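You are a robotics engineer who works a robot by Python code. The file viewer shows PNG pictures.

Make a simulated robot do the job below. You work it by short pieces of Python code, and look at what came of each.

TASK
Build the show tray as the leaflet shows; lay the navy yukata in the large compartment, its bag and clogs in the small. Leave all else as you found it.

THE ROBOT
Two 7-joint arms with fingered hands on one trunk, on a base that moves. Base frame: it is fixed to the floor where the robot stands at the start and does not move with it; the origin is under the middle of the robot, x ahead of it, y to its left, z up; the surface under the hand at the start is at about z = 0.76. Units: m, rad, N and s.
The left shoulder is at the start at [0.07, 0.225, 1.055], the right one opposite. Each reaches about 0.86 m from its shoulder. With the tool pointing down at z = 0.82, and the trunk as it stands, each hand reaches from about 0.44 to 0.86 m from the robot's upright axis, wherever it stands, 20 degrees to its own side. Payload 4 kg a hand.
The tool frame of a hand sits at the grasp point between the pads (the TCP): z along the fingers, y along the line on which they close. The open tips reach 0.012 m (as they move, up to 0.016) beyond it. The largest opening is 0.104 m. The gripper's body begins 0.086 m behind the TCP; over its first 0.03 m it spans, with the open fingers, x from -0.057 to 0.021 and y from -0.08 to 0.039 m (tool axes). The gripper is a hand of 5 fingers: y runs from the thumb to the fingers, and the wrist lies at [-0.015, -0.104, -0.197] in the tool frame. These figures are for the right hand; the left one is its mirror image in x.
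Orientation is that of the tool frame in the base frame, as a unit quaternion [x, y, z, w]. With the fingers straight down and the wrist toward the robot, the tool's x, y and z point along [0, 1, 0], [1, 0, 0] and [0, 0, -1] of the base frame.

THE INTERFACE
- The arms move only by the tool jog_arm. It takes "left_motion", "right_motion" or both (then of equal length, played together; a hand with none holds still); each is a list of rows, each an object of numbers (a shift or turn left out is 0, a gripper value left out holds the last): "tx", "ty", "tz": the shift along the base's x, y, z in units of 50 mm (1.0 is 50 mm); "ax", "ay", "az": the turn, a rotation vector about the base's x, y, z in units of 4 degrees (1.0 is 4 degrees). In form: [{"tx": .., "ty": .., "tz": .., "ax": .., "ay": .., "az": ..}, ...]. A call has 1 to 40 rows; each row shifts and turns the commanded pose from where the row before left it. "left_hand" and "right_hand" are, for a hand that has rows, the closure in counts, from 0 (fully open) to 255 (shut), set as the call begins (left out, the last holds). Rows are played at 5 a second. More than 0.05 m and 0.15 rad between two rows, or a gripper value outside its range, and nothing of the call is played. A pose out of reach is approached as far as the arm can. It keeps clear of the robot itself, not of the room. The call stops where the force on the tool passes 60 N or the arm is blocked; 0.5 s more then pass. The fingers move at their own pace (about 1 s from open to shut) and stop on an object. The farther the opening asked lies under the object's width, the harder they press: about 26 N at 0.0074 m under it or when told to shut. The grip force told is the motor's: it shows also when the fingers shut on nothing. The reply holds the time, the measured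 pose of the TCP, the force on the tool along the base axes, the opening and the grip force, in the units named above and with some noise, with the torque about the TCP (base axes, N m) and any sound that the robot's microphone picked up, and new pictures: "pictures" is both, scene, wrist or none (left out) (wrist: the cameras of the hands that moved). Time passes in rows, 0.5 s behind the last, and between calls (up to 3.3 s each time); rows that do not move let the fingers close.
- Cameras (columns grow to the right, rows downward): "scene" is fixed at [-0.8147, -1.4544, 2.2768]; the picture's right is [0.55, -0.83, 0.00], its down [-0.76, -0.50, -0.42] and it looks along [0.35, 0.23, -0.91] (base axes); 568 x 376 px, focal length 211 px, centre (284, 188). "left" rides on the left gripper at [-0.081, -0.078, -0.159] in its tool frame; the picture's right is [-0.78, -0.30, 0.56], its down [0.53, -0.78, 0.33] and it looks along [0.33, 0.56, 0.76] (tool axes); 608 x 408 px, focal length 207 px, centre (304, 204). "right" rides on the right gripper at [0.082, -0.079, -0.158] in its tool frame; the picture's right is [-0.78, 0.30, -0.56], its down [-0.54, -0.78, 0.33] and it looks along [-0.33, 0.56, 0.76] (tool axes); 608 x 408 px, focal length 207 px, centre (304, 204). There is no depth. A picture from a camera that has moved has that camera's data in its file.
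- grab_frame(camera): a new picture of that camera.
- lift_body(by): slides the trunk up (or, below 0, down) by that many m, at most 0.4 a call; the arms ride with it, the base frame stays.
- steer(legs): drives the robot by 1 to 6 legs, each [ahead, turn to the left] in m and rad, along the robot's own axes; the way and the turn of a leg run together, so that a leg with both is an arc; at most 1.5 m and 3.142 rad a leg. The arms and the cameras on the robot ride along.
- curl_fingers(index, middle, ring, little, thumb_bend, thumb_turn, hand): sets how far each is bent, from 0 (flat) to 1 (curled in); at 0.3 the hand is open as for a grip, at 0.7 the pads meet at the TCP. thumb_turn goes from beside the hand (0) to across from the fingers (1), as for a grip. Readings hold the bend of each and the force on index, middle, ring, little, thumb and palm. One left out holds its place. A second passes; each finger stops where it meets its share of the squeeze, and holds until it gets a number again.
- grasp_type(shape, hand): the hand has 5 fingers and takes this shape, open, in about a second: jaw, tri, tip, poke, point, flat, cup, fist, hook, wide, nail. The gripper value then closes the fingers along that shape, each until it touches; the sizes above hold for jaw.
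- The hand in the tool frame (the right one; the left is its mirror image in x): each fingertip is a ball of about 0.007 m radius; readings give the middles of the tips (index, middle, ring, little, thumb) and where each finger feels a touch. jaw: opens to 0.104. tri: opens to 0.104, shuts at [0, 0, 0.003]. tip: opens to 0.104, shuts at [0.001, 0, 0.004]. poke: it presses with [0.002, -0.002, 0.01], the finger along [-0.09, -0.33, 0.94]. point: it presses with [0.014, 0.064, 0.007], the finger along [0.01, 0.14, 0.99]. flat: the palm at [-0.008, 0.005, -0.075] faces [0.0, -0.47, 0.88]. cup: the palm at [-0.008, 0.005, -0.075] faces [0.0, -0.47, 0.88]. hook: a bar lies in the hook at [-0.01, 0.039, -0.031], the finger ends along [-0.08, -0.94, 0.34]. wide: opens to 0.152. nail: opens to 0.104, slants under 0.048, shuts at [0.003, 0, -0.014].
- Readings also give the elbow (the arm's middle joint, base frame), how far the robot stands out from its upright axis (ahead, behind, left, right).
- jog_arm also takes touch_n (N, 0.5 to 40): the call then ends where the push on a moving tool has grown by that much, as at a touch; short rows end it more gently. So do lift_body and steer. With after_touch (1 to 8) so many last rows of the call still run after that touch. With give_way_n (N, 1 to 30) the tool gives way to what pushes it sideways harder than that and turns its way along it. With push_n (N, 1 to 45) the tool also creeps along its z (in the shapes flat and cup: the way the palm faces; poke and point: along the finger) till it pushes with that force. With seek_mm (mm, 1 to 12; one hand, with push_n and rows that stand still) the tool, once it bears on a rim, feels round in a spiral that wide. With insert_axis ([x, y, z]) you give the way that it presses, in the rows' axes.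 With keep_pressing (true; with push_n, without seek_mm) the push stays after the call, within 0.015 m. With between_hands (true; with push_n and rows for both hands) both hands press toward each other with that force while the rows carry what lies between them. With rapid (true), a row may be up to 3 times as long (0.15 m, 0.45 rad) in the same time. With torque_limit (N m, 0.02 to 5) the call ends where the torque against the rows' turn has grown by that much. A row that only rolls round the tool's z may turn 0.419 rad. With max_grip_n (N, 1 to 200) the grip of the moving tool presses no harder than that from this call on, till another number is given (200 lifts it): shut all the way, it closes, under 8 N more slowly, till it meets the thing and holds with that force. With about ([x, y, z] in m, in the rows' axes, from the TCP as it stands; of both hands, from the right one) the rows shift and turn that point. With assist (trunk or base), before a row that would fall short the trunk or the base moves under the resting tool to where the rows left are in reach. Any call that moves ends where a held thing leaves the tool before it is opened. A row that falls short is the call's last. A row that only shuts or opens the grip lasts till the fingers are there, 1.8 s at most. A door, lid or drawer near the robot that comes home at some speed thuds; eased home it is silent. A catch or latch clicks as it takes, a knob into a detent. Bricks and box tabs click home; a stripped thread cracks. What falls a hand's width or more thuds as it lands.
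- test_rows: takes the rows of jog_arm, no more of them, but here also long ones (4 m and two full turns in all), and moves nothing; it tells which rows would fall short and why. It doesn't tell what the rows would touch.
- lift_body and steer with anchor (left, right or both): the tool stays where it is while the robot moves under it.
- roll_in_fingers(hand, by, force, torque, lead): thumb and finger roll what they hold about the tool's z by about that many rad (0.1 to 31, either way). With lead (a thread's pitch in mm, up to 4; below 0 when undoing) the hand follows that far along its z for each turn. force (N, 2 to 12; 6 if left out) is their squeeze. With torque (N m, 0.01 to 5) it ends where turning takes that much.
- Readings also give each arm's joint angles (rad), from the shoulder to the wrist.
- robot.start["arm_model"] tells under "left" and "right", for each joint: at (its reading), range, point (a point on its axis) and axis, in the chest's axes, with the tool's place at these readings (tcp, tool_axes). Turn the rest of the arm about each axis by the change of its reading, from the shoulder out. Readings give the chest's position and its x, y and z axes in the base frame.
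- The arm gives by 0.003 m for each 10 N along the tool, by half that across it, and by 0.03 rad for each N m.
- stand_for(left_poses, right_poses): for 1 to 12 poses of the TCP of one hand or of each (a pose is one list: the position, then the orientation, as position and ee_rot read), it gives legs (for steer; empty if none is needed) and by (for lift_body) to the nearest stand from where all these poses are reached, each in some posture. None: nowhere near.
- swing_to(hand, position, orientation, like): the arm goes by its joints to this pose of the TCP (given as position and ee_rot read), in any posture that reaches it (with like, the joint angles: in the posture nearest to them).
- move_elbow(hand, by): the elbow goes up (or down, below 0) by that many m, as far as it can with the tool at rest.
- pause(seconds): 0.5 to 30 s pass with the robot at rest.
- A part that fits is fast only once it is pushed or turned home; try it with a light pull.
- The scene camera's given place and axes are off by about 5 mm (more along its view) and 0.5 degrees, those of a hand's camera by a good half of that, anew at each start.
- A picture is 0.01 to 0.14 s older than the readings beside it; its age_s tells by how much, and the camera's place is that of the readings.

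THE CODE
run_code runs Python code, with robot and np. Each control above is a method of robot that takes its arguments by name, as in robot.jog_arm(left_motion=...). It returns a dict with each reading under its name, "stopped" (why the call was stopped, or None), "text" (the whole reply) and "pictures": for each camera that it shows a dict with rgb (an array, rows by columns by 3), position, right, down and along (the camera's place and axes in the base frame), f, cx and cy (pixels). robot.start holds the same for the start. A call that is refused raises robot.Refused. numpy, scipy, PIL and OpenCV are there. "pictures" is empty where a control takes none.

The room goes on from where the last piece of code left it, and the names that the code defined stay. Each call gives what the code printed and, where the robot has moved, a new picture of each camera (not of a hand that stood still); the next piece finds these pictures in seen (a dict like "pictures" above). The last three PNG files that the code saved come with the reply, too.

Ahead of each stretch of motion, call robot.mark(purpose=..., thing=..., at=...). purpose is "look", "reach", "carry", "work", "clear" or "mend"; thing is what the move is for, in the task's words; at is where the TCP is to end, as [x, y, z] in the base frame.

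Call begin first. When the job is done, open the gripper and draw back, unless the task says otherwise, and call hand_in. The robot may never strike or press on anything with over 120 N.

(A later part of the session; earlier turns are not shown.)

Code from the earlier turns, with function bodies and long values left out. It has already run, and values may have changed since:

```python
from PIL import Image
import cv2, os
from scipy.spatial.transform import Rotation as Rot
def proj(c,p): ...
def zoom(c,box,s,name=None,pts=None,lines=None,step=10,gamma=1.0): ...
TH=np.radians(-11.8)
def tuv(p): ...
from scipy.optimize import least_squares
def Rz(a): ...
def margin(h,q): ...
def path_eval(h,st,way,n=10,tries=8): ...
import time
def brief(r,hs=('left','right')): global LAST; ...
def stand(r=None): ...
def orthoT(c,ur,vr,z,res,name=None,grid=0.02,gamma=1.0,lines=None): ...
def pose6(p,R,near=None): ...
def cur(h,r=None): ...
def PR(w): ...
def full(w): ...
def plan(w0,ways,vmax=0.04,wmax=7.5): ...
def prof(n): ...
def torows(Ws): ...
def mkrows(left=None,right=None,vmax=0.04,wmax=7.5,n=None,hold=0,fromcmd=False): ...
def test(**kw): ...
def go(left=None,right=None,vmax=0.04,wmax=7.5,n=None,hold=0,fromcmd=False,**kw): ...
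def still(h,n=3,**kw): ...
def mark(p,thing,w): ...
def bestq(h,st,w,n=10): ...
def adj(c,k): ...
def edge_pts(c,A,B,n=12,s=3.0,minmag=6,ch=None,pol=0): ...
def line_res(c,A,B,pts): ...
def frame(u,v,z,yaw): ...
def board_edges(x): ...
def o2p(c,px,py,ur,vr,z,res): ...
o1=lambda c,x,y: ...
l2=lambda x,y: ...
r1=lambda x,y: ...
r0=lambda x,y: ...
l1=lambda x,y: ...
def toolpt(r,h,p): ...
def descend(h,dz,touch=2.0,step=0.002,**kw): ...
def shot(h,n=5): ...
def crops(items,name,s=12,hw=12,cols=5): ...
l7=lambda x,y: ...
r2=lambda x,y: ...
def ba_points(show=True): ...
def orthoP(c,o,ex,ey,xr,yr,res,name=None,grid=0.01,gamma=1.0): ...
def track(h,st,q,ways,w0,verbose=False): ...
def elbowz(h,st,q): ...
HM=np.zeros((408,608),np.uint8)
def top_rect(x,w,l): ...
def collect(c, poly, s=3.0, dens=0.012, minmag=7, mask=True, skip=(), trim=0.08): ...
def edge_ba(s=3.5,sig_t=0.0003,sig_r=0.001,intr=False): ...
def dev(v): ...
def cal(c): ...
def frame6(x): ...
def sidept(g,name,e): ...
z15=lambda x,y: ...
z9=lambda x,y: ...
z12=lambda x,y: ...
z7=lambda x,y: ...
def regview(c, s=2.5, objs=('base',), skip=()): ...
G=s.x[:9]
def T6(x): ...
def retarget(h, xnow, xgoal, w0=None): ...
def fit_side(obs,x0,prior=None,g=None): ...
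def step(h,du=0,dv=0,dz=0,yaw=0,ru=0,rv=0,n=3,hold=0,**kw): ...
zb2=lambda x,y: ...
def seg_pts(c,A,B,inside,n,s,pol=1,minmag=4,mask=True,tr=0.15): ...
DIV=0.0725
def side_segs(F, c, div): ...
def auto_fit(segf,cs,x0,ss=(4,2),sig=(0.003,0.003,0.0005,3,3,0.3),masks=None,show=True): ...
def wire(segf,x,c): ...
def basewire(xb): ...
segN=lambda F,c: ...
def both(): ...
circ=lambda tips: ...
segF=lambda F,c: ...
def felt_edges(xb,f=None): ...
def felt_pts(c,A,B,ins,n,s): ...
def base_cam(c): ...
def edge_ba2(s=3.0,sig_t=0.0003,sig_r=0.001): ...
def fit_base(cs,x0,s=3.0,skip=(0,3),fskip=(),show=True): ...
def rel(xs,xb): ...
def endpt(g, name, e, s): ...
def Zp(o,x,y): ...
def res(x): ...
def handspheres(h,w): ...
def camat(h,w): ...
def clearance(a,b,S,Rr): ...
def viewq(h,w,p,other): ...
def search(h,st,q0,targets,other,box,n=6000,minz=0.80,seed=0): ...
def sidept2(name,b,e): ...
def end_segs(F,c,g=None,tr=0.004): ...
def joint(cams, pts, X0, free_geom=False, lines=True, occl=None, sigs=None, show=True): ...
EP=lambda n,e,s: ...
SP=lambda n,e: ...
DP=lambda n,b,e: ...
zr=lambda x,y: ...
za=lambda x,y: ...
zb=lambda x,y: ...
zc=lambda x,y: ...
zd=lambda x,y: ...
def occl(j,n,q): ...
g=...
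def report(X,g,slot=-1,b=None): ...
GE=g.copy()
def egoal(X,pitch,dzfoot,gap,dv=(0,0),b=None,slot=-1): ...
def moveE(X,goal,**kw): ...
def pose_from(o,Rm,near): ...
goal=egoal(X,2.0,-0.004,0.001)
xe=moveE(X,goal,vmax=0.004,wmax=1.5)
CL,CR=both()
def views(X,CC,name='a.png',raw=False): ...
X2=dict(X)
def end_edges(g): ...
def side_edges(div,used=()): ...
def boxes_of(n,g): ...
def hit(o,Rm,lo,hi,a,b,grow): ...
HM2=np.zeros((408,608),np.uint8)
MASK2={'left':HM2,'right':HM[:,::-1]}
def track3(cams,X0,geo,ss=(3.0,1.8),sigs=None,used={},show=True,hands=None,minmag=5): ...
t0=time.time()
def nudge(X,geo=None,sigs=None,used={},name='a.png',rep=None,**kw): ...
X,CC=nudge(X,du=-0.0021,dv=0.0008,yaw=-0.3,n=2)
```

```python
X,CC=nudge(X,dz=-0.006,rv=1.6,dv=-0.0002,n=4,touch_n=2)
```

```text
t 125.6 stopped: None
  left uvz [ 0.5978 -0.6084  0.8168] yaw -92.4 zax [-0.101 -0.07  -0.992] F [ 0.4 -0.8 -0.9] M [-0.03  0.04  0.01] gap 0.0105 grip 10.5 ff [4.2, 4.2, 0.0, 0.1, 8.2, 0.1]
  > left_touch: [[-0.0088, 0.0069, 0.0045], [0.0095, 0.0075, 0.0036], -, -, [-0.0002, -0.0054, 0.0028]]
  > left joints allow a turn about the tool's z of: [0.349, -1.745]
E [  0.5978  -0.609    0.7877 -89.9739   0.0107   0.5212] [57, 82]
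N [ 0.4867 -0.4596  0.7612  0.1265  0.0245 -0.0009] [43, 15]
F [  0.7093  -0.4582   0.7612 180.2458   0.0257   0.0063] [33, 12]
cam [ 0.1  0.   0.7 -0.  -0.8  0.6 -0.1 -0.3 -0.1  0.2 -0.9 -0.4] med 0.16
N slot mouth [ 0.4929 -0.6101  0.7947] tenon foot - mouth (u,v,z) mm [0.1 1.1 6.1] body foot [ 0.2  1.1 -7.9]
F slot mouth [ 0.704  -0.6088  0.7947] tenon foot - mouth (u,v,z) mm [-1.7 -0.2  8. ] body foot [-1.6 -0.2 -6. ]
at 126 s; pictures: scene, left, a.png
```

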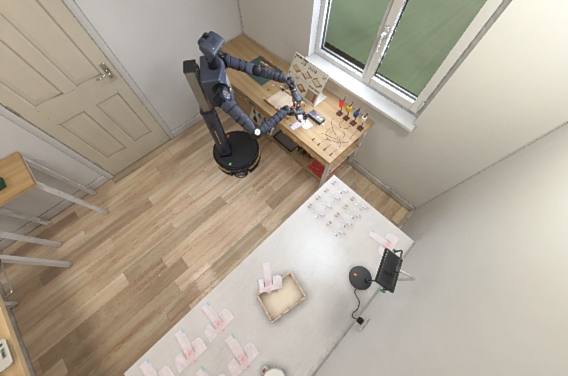

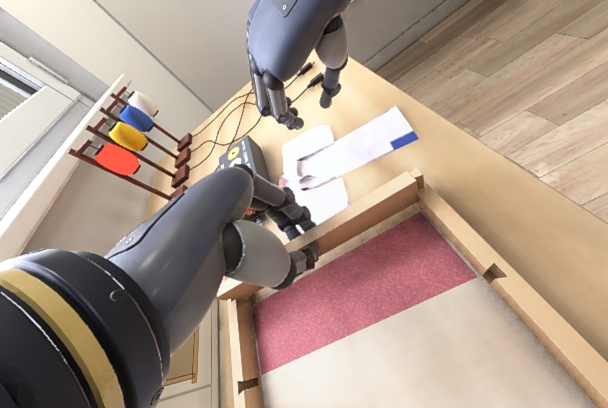

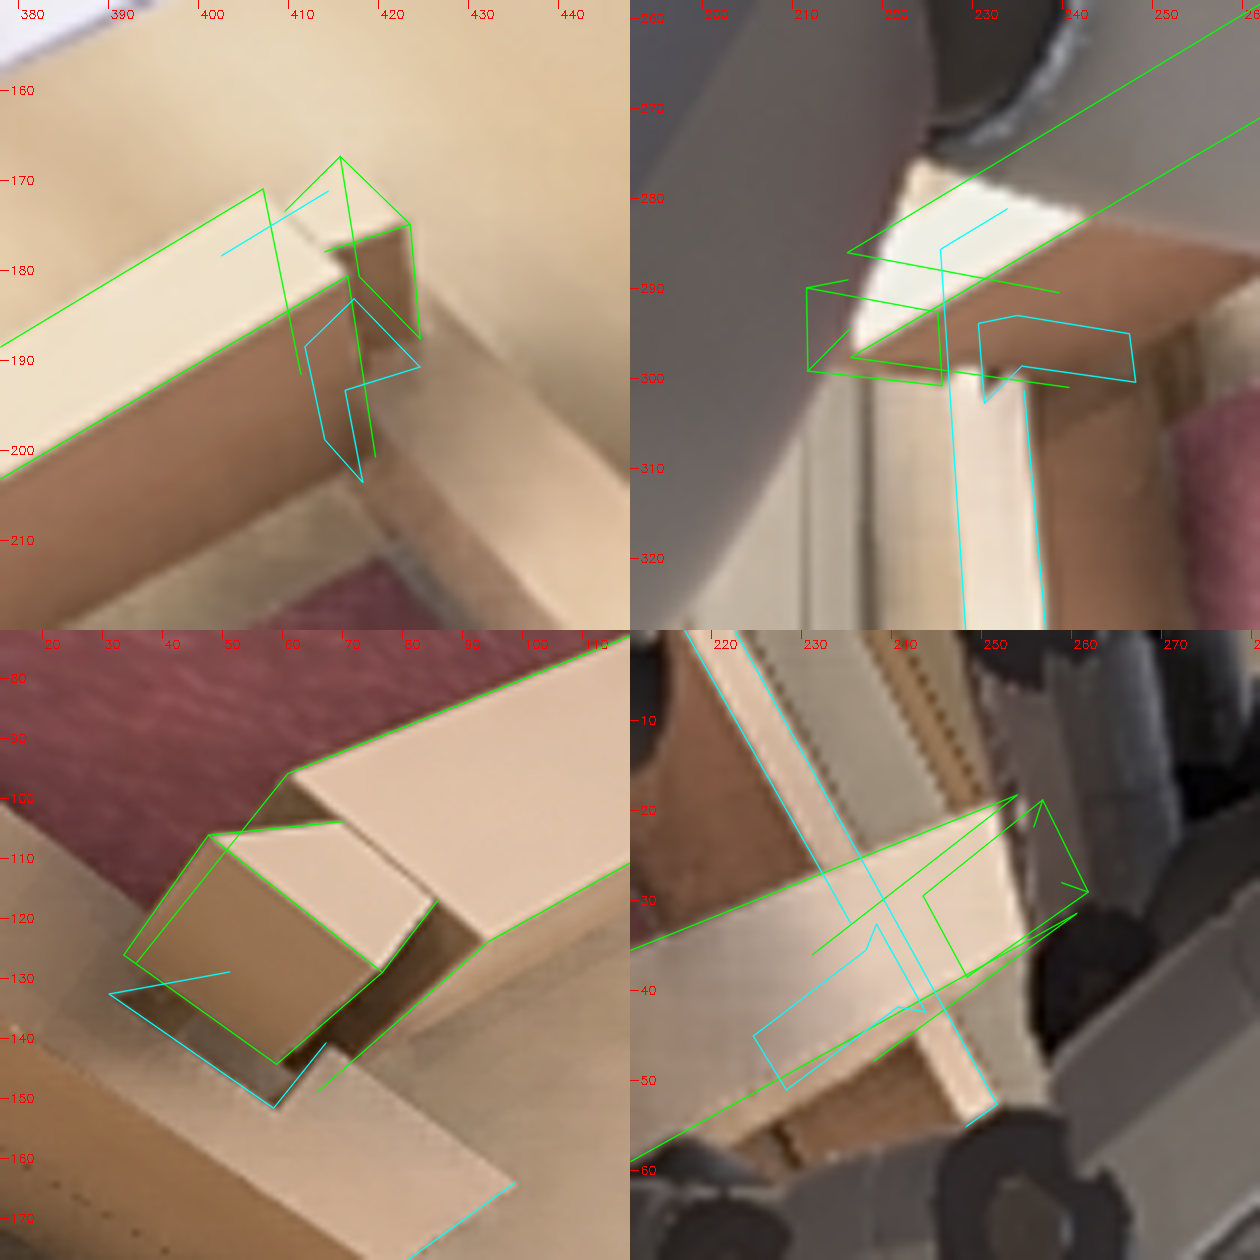

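```python
import inspect
print(X); print(GE); print(G)
print(cur('left'),cur('right'))
```

```text
{'E': array([  0.5978,  -0.609 ,   0.7877, -89.9739,   0.0107,   0.5212]), 'N': array([ 0.4867, -0.4596,  0.7612,  0.1265,  0.0245, -0.0009]), 'F': array([  0.7093,  -0.4582,   0.7612, 180.2458,   0.0257,   0.0063])}
[0.2094 0.0334 0.0118 0.0064 0.0094 0.0055 0.014  0.0088 0.0064]
[0.335  0.0335 0.0118 0.1505 0.0062 0.0098 0.0064 0.0136 0.0063]
[  0.5978  -0.6084   0.8168 -92.8023  -4.3026  -5.5802] [  0.5269  -0.759    0.8294  -1.7187 -10.1873 -24.9022]
at 126 s; pictures: none, as the robot has not moved
```

```python
CL,CR=both();X,CC=track3([CL,CR],X,{'E':GE});report(X,GE);views(X,CC,'a.png');views(X,CC,'b.png',raw=True)
Image.fromarray(np.hstack([CL['rgb'],CR['rgb']]).astype(np.uint8)).save('c.png')
```

```text
E [  0.5977  -0.609    0.7877 -89.9752  -0.0201   0.4674] [57, 83]
N [ 0.4866 -0.4595  0.7612  0.0948  0.0339 -0.0016] [43, 15]
F [  0.7091  -0.4582   0.7612 180.246    0.0292   0.0075] [33, 12]
cam [ 0.1  0.   0.7  0.  -0.6  0.5 -0.1 -0.3 -0.2  0.1 -0.9 -0.3] med 0.14
N slot mouth [ 0.4928 -0.61    0.7947] tenon foot - mouth (u,v,z) mm [0.1 1.  6.1] body foot [ 0.2  1.  -7.9]
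F slot mouth [ 0.7039 -0.6087  0.7948] tenon foot - mouth (u,v,z) mm [-1.6 -0.2  7.8] body foot [-1.5 -0.2 -6.2]
at 126 s; pictures: a.png, b.png, c.png
```

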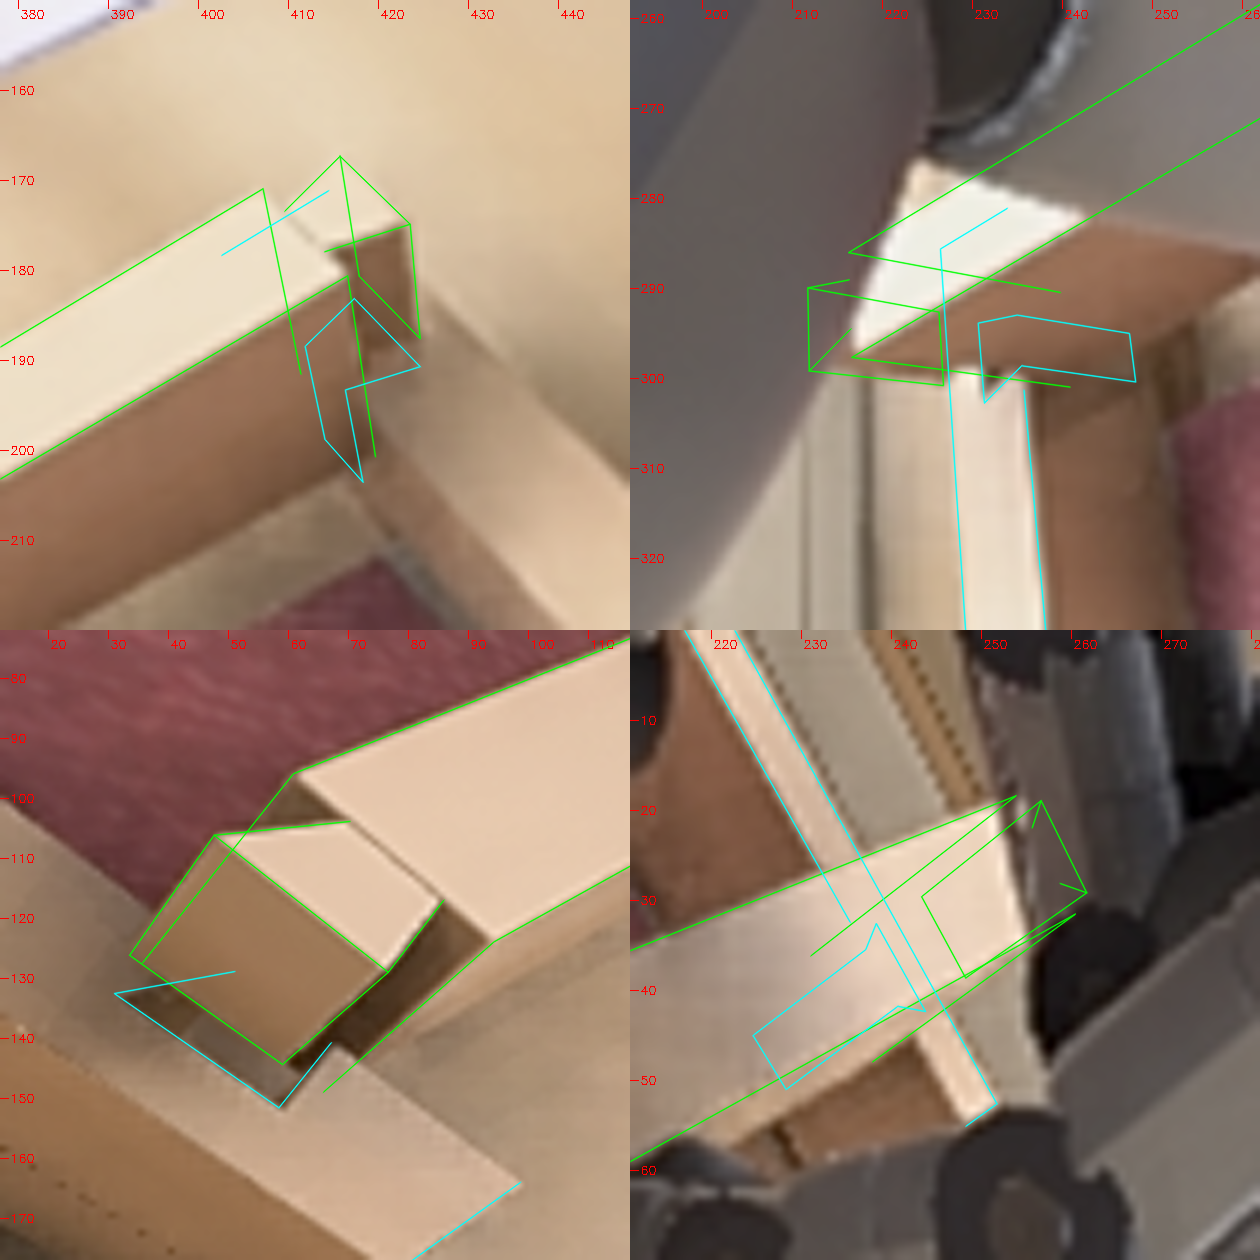

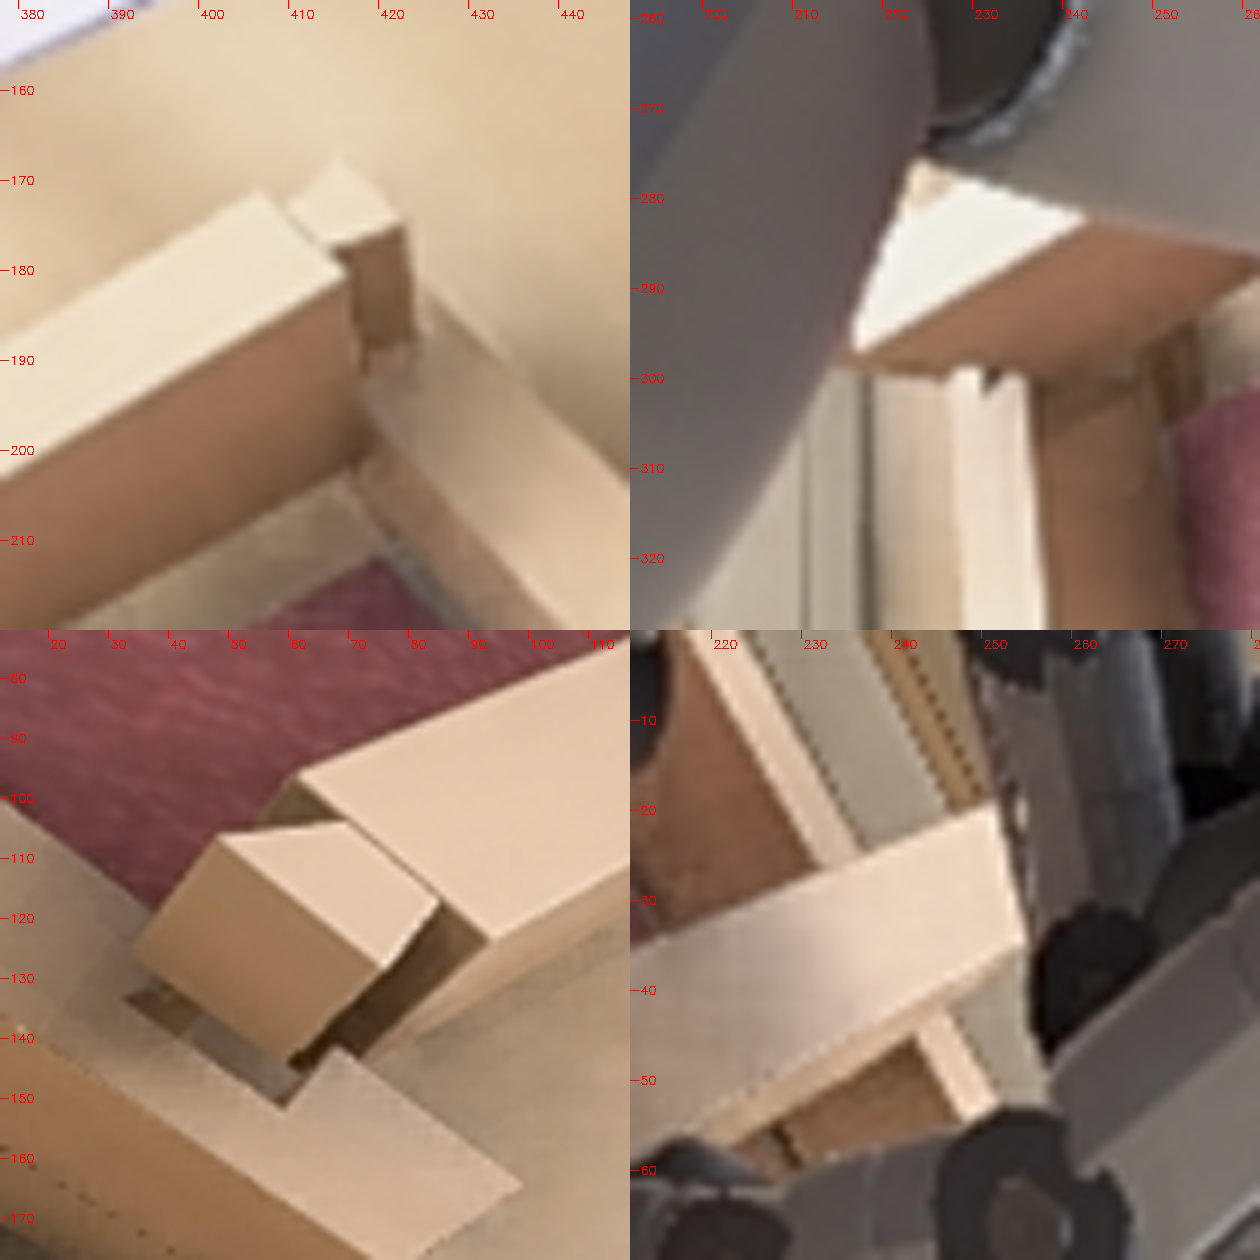

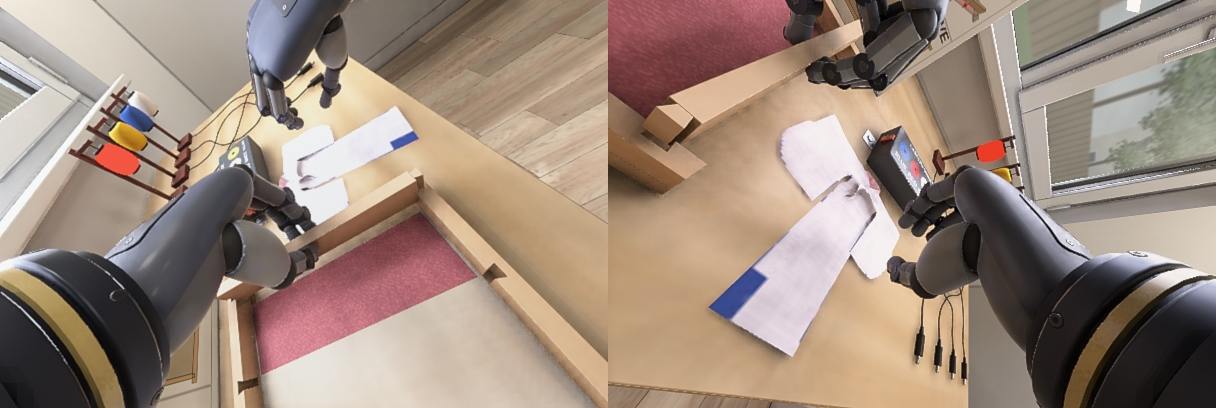

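```python
mark('work','end piece: slide down into the dovetail slots',(0.598,-0.609,0.79))
X,CC=nudge(X,dv=-0.0004,dz=-0.0038,yaw=0.33,rv=-0.7,n=3)
```

```text
t 126.8 stopped: None
  left uvz [ 0.5995 -0.6081  0.8111] yaw -92.2 zax [-0.092 -0.074 -0.993] F [-0.1 -0.3 -0.6] M [0.01 0.   0.01] gap 0.0105 grip 10.3 ff [4.1, 4.1, 0.0, 0.0, 8.2, 0.1]
  > left_touch: [[-0.0092, 0.0076, 0.0043], [0.0087, 0.0064, 0.0033], -, -, [0.0005, -0.0053, 0.003]]
  > left joints allow a turn about the tool's z of: [0.349, -1.745]
E [  0.5988  -0.6089   0.7836 -89.7445  -0.1245   1.0119] [55, 79]
N [ 0.4874 -0.4593  0.7612  0.0149  0.0496 -0.0003] [44, 10]
F [  0.7095  -0.458    0.7612 180.3144   0.0323   0.0086] [31, 12]
cam [ 0.5 -0.7  0.2  1.   0.4 -0.4 -0.1 -0.7  0.   0.5 -0.6 -0. ] med 0.16
N slot mouth [ 0.4933 -0.6098  0.7947] tenon foot - mouth (u,v,z) mm [0.6 0.5 1.1] body foot [  0.8   0.5 -12.9]
F slot mouth [ 0.7044 -0.6086  0.7948] tenon foot - mouth (u,v,z) mm [-1.2  0.2  4.7] body foot [-1.   0.2 -9.3]
at 127 s; pictures: scene, left, a.png
```

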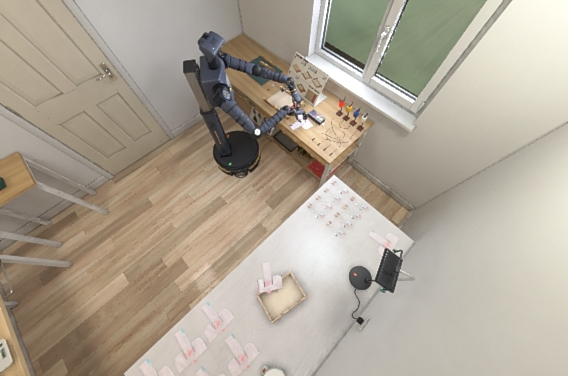

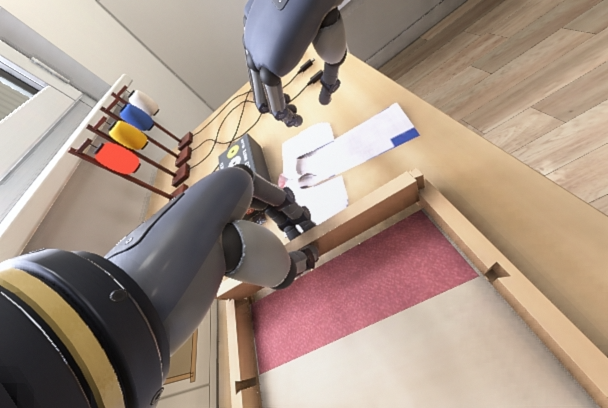

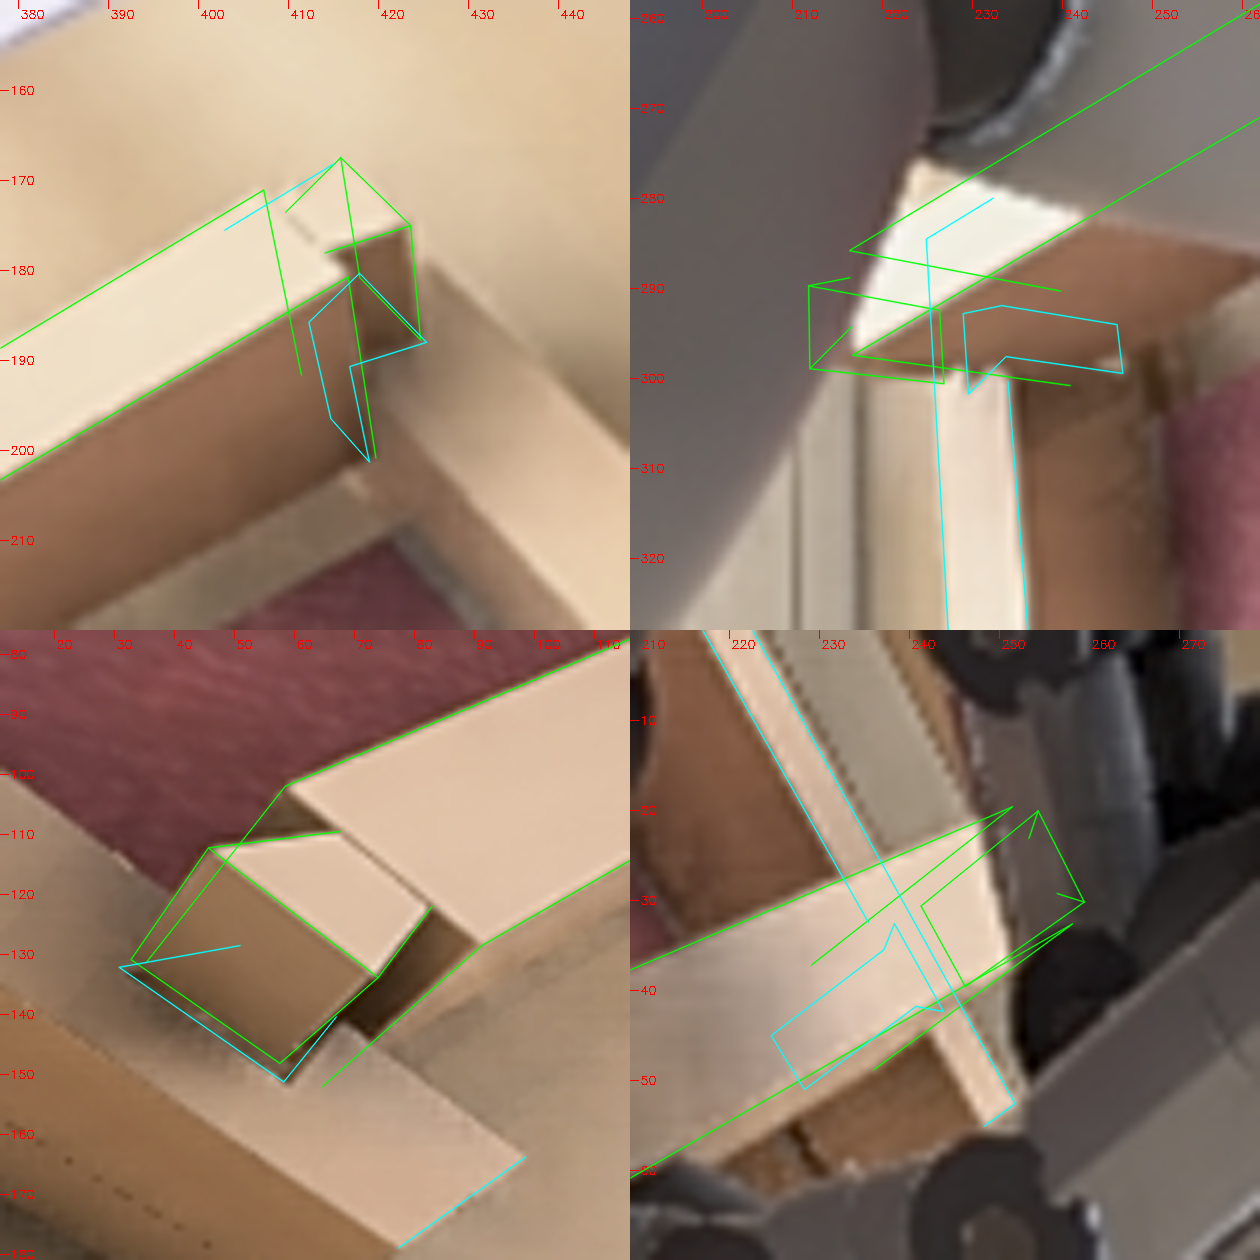

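```python
X,CC=nudge(X,dv=-0.0003,dz=-0.0034,yaw=0.08,n=3,touch_n=3)
```

```text
t 127.8 stopped: None
  left uvz [ 0.5994 -0.6084  0.8094] yaw -92.0 zax [-0.092 -0.074 -0.993] F [ 0.7 -0.3 -1.6] M [-0.02 -0.    0.01] gap 0.0105 grip 10.5 ff [4.1, 4.1, 0.1, 0.1, 8.1, 0.1]
  > left_touch: [[-0.0083, 0.007, 0.0042], [0.0089, 0.0067, 0.003], -, -, [-0.0002, -0.0054, 0.0031]]
  > left joints allow a turn about the tool's z of: [0.349, -1.745]
E [  0.5993  -0.6094   0.7808 -89.6458  -0.0559   0.9123] [54, 71]
N [ 0.4871 -0.4595  0.7613  0.013   0.0575 -0.0004] [42, 13]
F [  0.709   -0.4582   0.7613 180.2925   0.0406   0.0093] [31, 12]
cam [ 0.1 -0.3  0.2  0.4 -0.2  1.  -0.2 -0.5 -0.   0.6 -0.8 -0.5] med 0.17
N slot mouth [ 0.493  -0.61    0.7948] tenon foot - mouth (u,v,z) mm [ 1.3 -0.  -1.6] body foot [  1.6  -0.  -15.6]
F slot mouth [ 0.7039 -0.6088  0.7948] tenon foot - mouth (u,v,z) mm [-0.2  0.1  1.7] body foot [  0.    0.  -12.3]
at 128 s; pictures: scene, left, a.png
```

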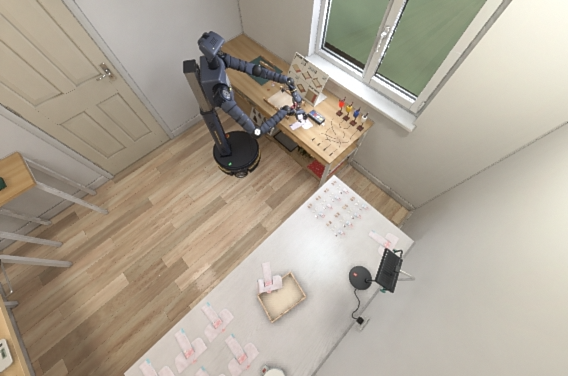

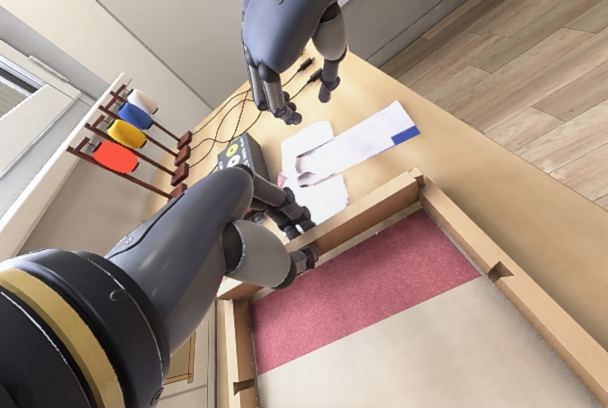

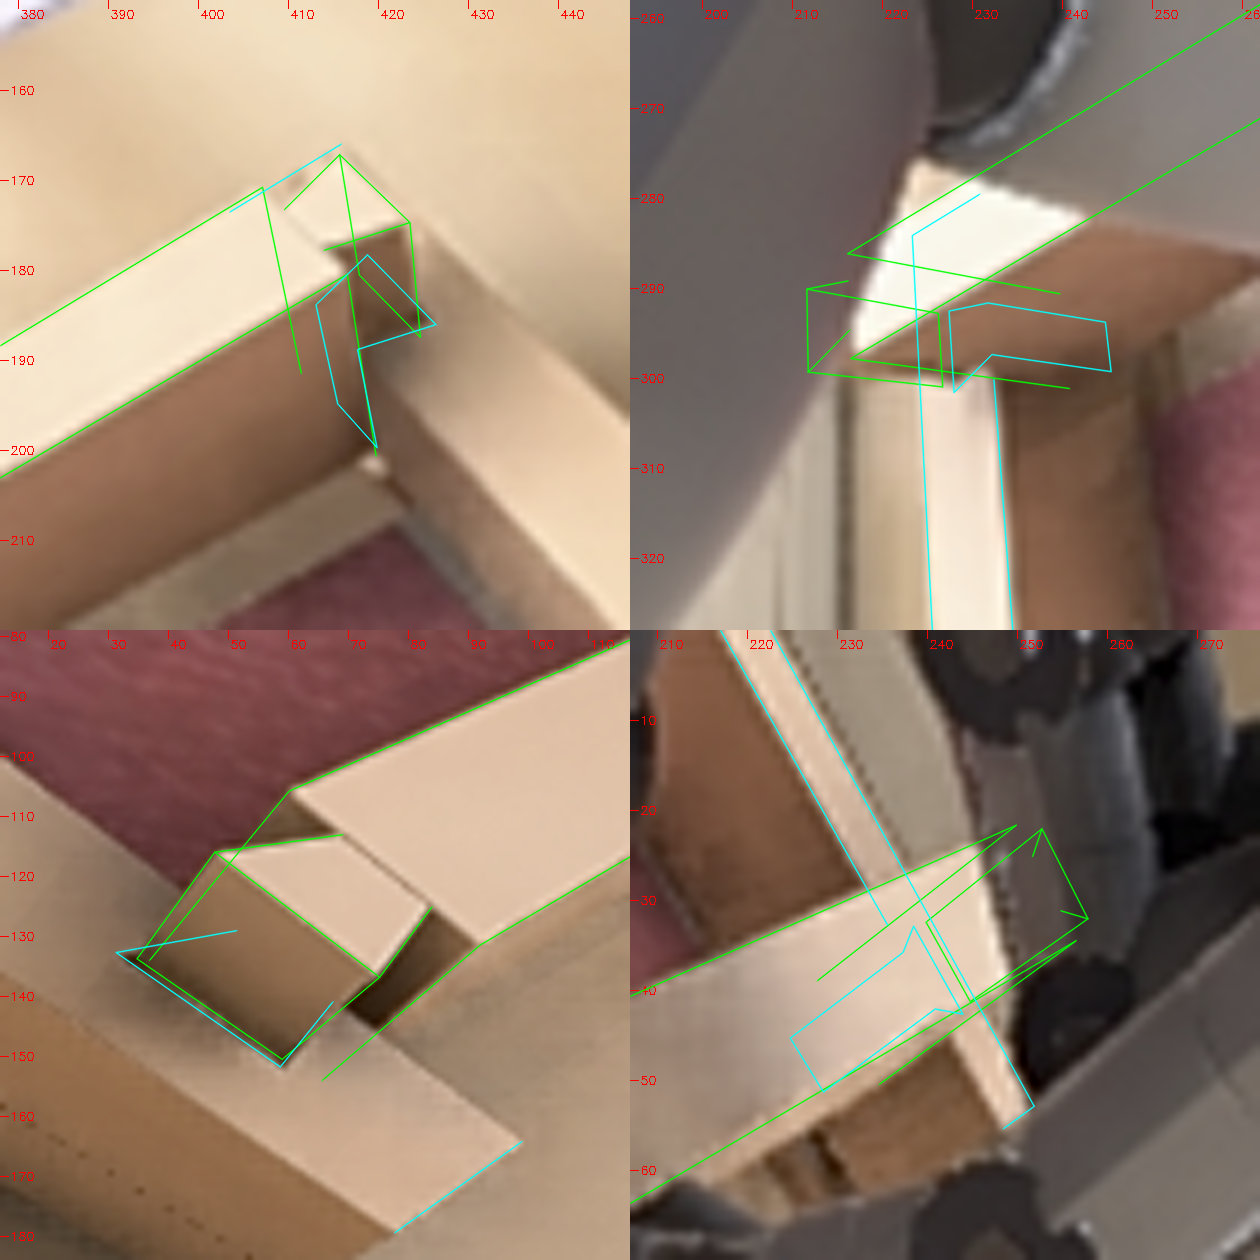

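```python
X,CC=nudge(X,du=0.0003,dz=-0.005,rv=0.85,n=4,touch_n=3)
```

```text
t 128.9 stopped: None
  left uvz [ 0.5981 -0.6092  0.8041] yaw -92.0 zax [-0.104 -0.073 -0.992] F [-0.2  1.5  0.2] M [0.02 0.01 0.04] gap 0.0105 grip 10.0 ff [3.8, 4.2, 0.0, 0.0, 8.7, 0.1]
  > left_touch: [[-0.0091, 0.0068, 0.004], [0.0086, 0.0055, 0.0034], -, -, [0.0002, -0.0054, 0.0029]]
  > left joints allow a turn about the tool's z of: [0.175, -1.745]
E [  0.5989  -0.6096   0.7757 -89.6961   0.3793   1.3954] [46, 65]
N [ 0.4868 -0.4594  0.7613  0.0547  0.0633 -0.001 ] [43, 11]
F [  0.7089  -0.458    0.7613 180.2744   0.0471   0.0096] [32, 7]
cam [-0.1 -0.3  0.6  0.3 -0.6  0.  -0.2 -0.4 -0.3  0.  -0.4 -0. ] med 0.14
N slot mouth [ 0.4928 -0.6099  0.7948] tenon foot - mouth (u,v,z) mm [ 1.1 -0.3 -7.6] body foot [  1.4  -0.2 -21.6]
F slot mouth [ 0.7037 -0.6086  0.7948] tenon foot - mouth (u,v,z) mm [-0.5 -0.6 -2.5] body foot [ -0.1  -0.5 -16.5]
at 129 s; pictures: scene, left, a.png
```

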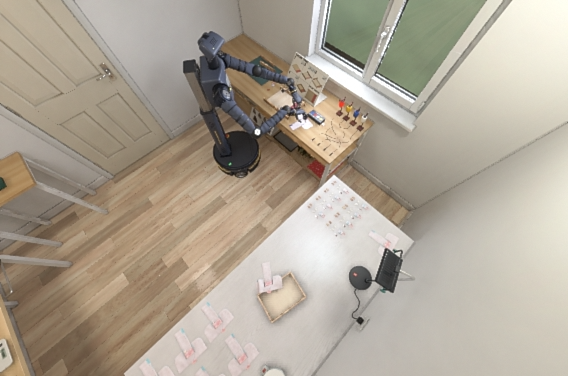

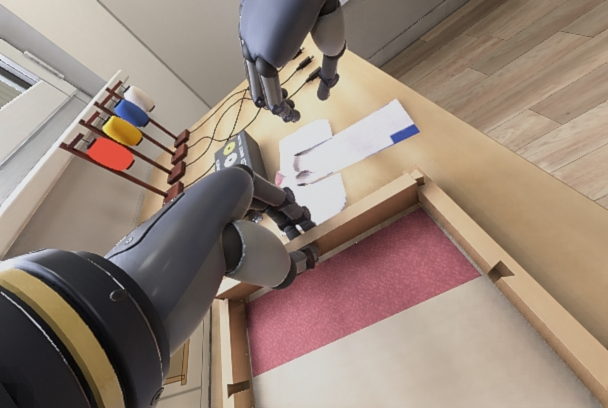

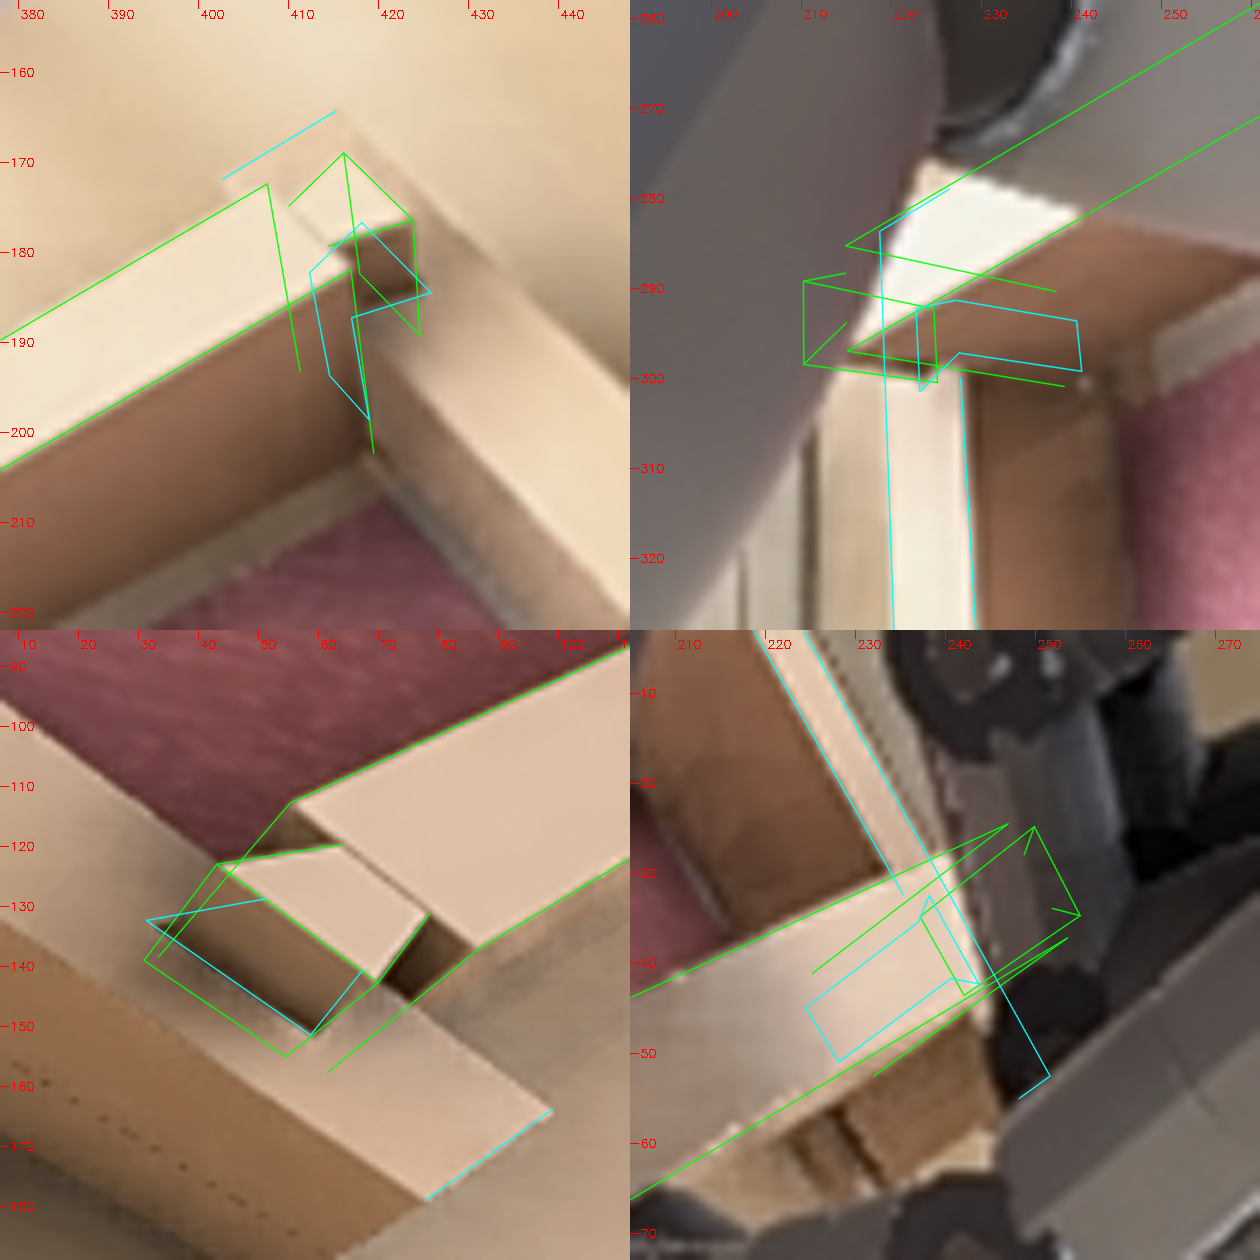

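```python
F=frame6(X['E'])
def ew(c,X):
    F=frame6(X['E']);P=lambda *a:F(*endpt(GE,*a));L=[]
    for s_ in (1,-1):
        L+=[(P('sh',1,s_),P('sh',-1,s_))]
        for e in (1,-1): L+=[(P('sh',e,s_),P('bb',e,s_)),(P('tt',e,s_),P('tb',e,s_)),(P('tt',e,s_),P('nk',e,s_)),(P('nb',e,s_),P('tb',e,s_))]
    for e in (1,-1): L+=[(P('tt',e,1),P('tt',e,-1)),(P('tb',e,1),P('tb',e,-1))]
    return [(a,b,(0,255,0)) for a,b in L]+wire(segN,X['N'],c)+wire(segF,X['F'],c)
b=(205,278,255,318)
Image.fromarray(np.vstack([np.hstack([zoom(CC[0],b,13,gamma=0.7),zoom(CC[0],b,13,gamma=0.7,lines=ew(CC[0],X))]),np.hstack([zoom(CC[1],(215,25,265,65),13,gamma=0.7),zoom(CC[1],(215,25,265,65),13,gamma=0.7,lines=ew(CC[1],X))])])).save('a.png')
zoom(CC[0],(200,150,440,390),4,'b.png',gamma=0.8,lines=ew(CC[0],X));zoom(CC[1],(20,0,280,200),4,'c.png',gamma=0.8,lines=ew(CC[1],X));
```

```text
at 129 s; pictures: a.png, b.png, c.png
```

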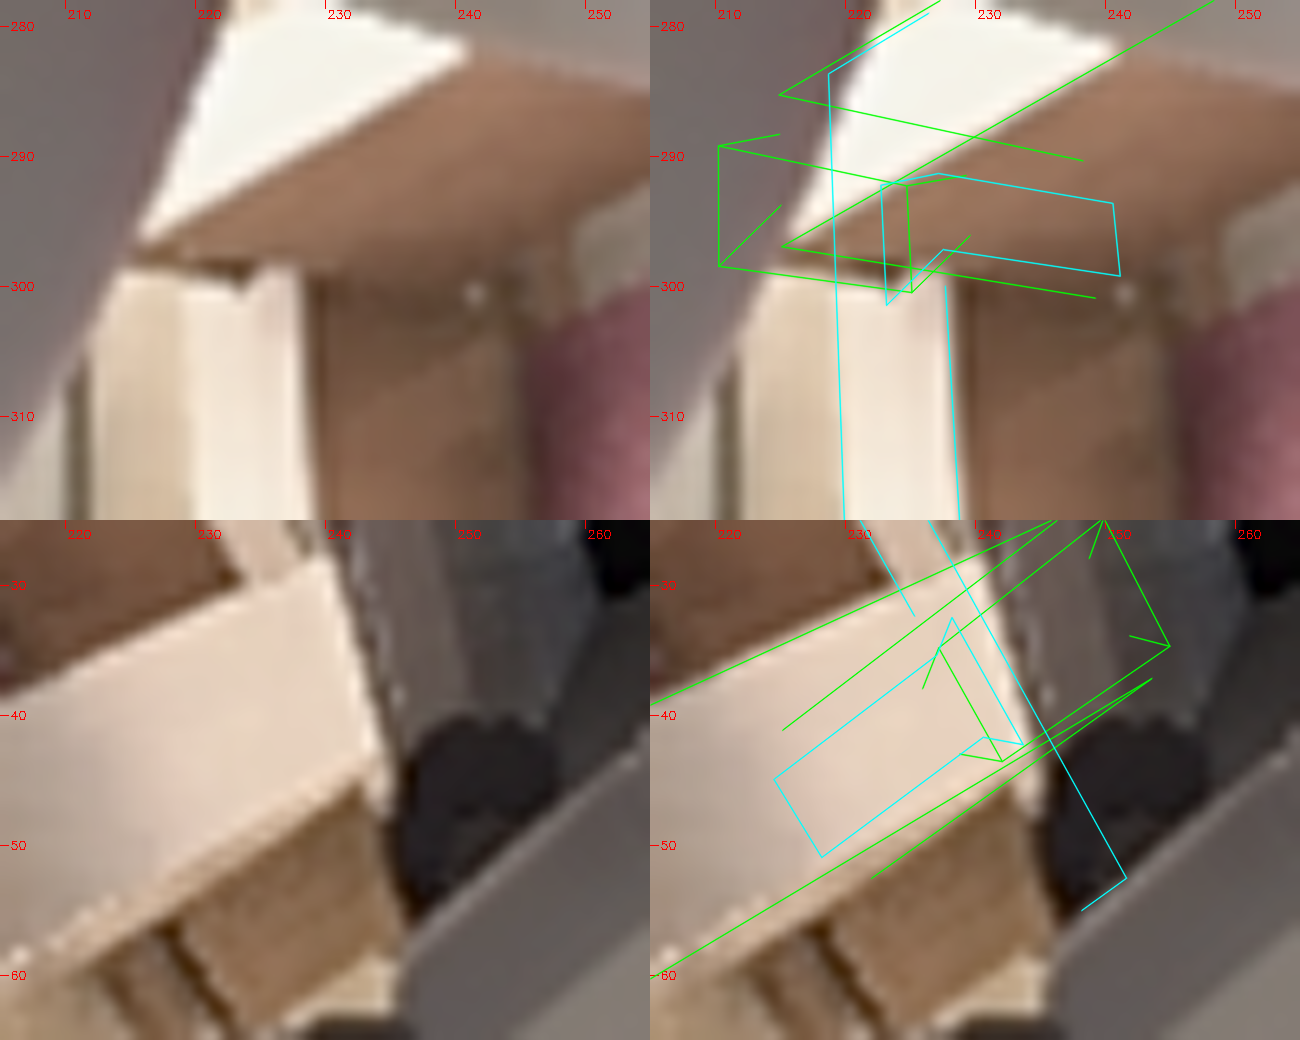

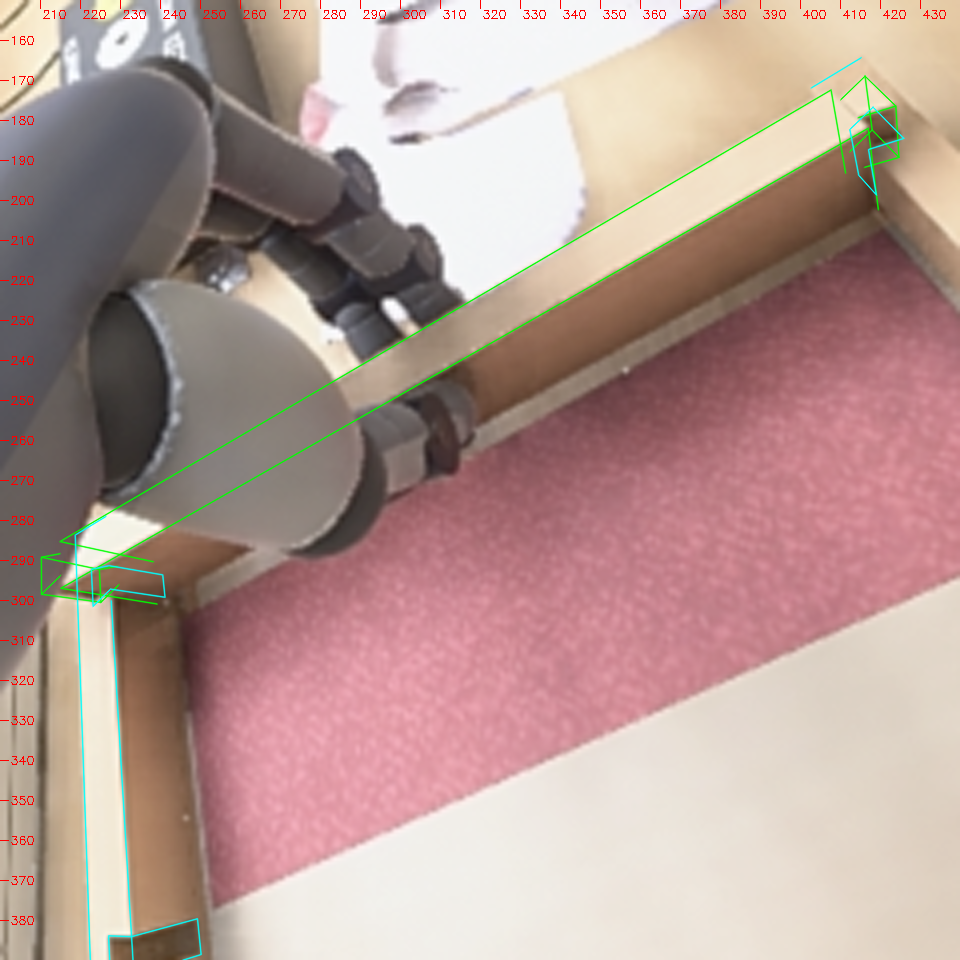

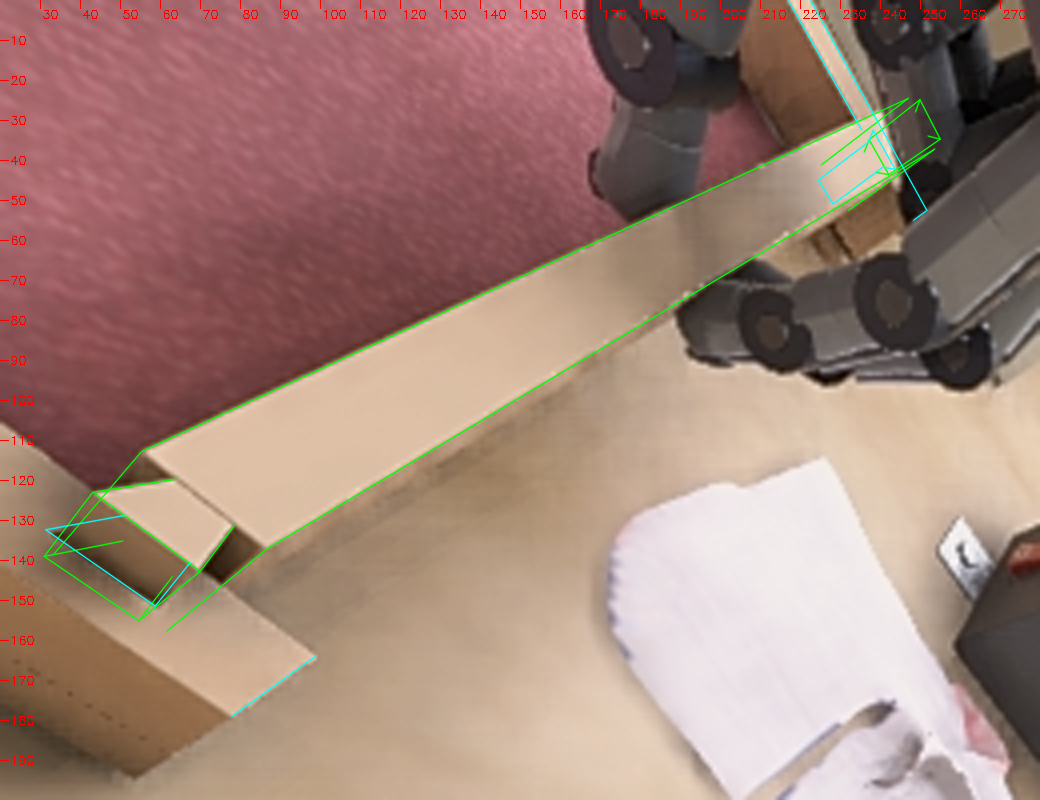

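```python
X,CC=nudge(X,du=0.0006,dv=0.0004,dz=-0.0026,rv=1.5,n=4,hold=2,touch_n=4)
```

```text
t 130.3 stopped: None
  left uvz [ 0.5997 -0.6078  0.8016] yaw -92.0 zax [-0.134 -0.077 -0.988] F [-0.4  0.3 -1.2] M [-0.01 -0.   -0.03] gap 0.0105 grip 10.0 ff [4.0, 4.3, 0.0, 0.1, 8.3, 0.0]
  > left_touch: [[-0.009, 0.0082, 0.0032], [0.0092, 0.0064, 0.0027], -, -, [-0.0001, -0.0053, 0.0026]]
  > left joints allow a turn about the tool's z of: [0.175, -1.745]
  mean F [ 0.2   0.24 -0.16]
E [  0.5988  -0.6093   0.7729 -89.817    0.0043  -0.7878] [43, 70]
N [ 0.4875 -0.4589  0.7614  0.2509  0.0778 -0.0026] [42, 10]
F [  0.7089  -0.4582   0.7614 180.2843   0.0525   0.0101] [30, 7]
cam [ 0.4 -0.   0.4 -0.1  0.3  0.4 -0.1 -0.2  0.1  0.1 -0.1 -0.2] med 0.16
N slot mouth [ 0.494  -0.6094  0.7949] tenon foot - mouth (u,v,z) mm [ 0.3 -0.3 -6.6] body foot [  0.1  -0.3 -20.6]
F slot mouth [ 0.7037 -0.6088  0.7949] tenon foot - mouth (u,v,z) mm [ 0.  -0.2 -9.5] body foot [ -0.2  -0.2 -23.5]
at 130 s; pictures: scene, left, a.png
```

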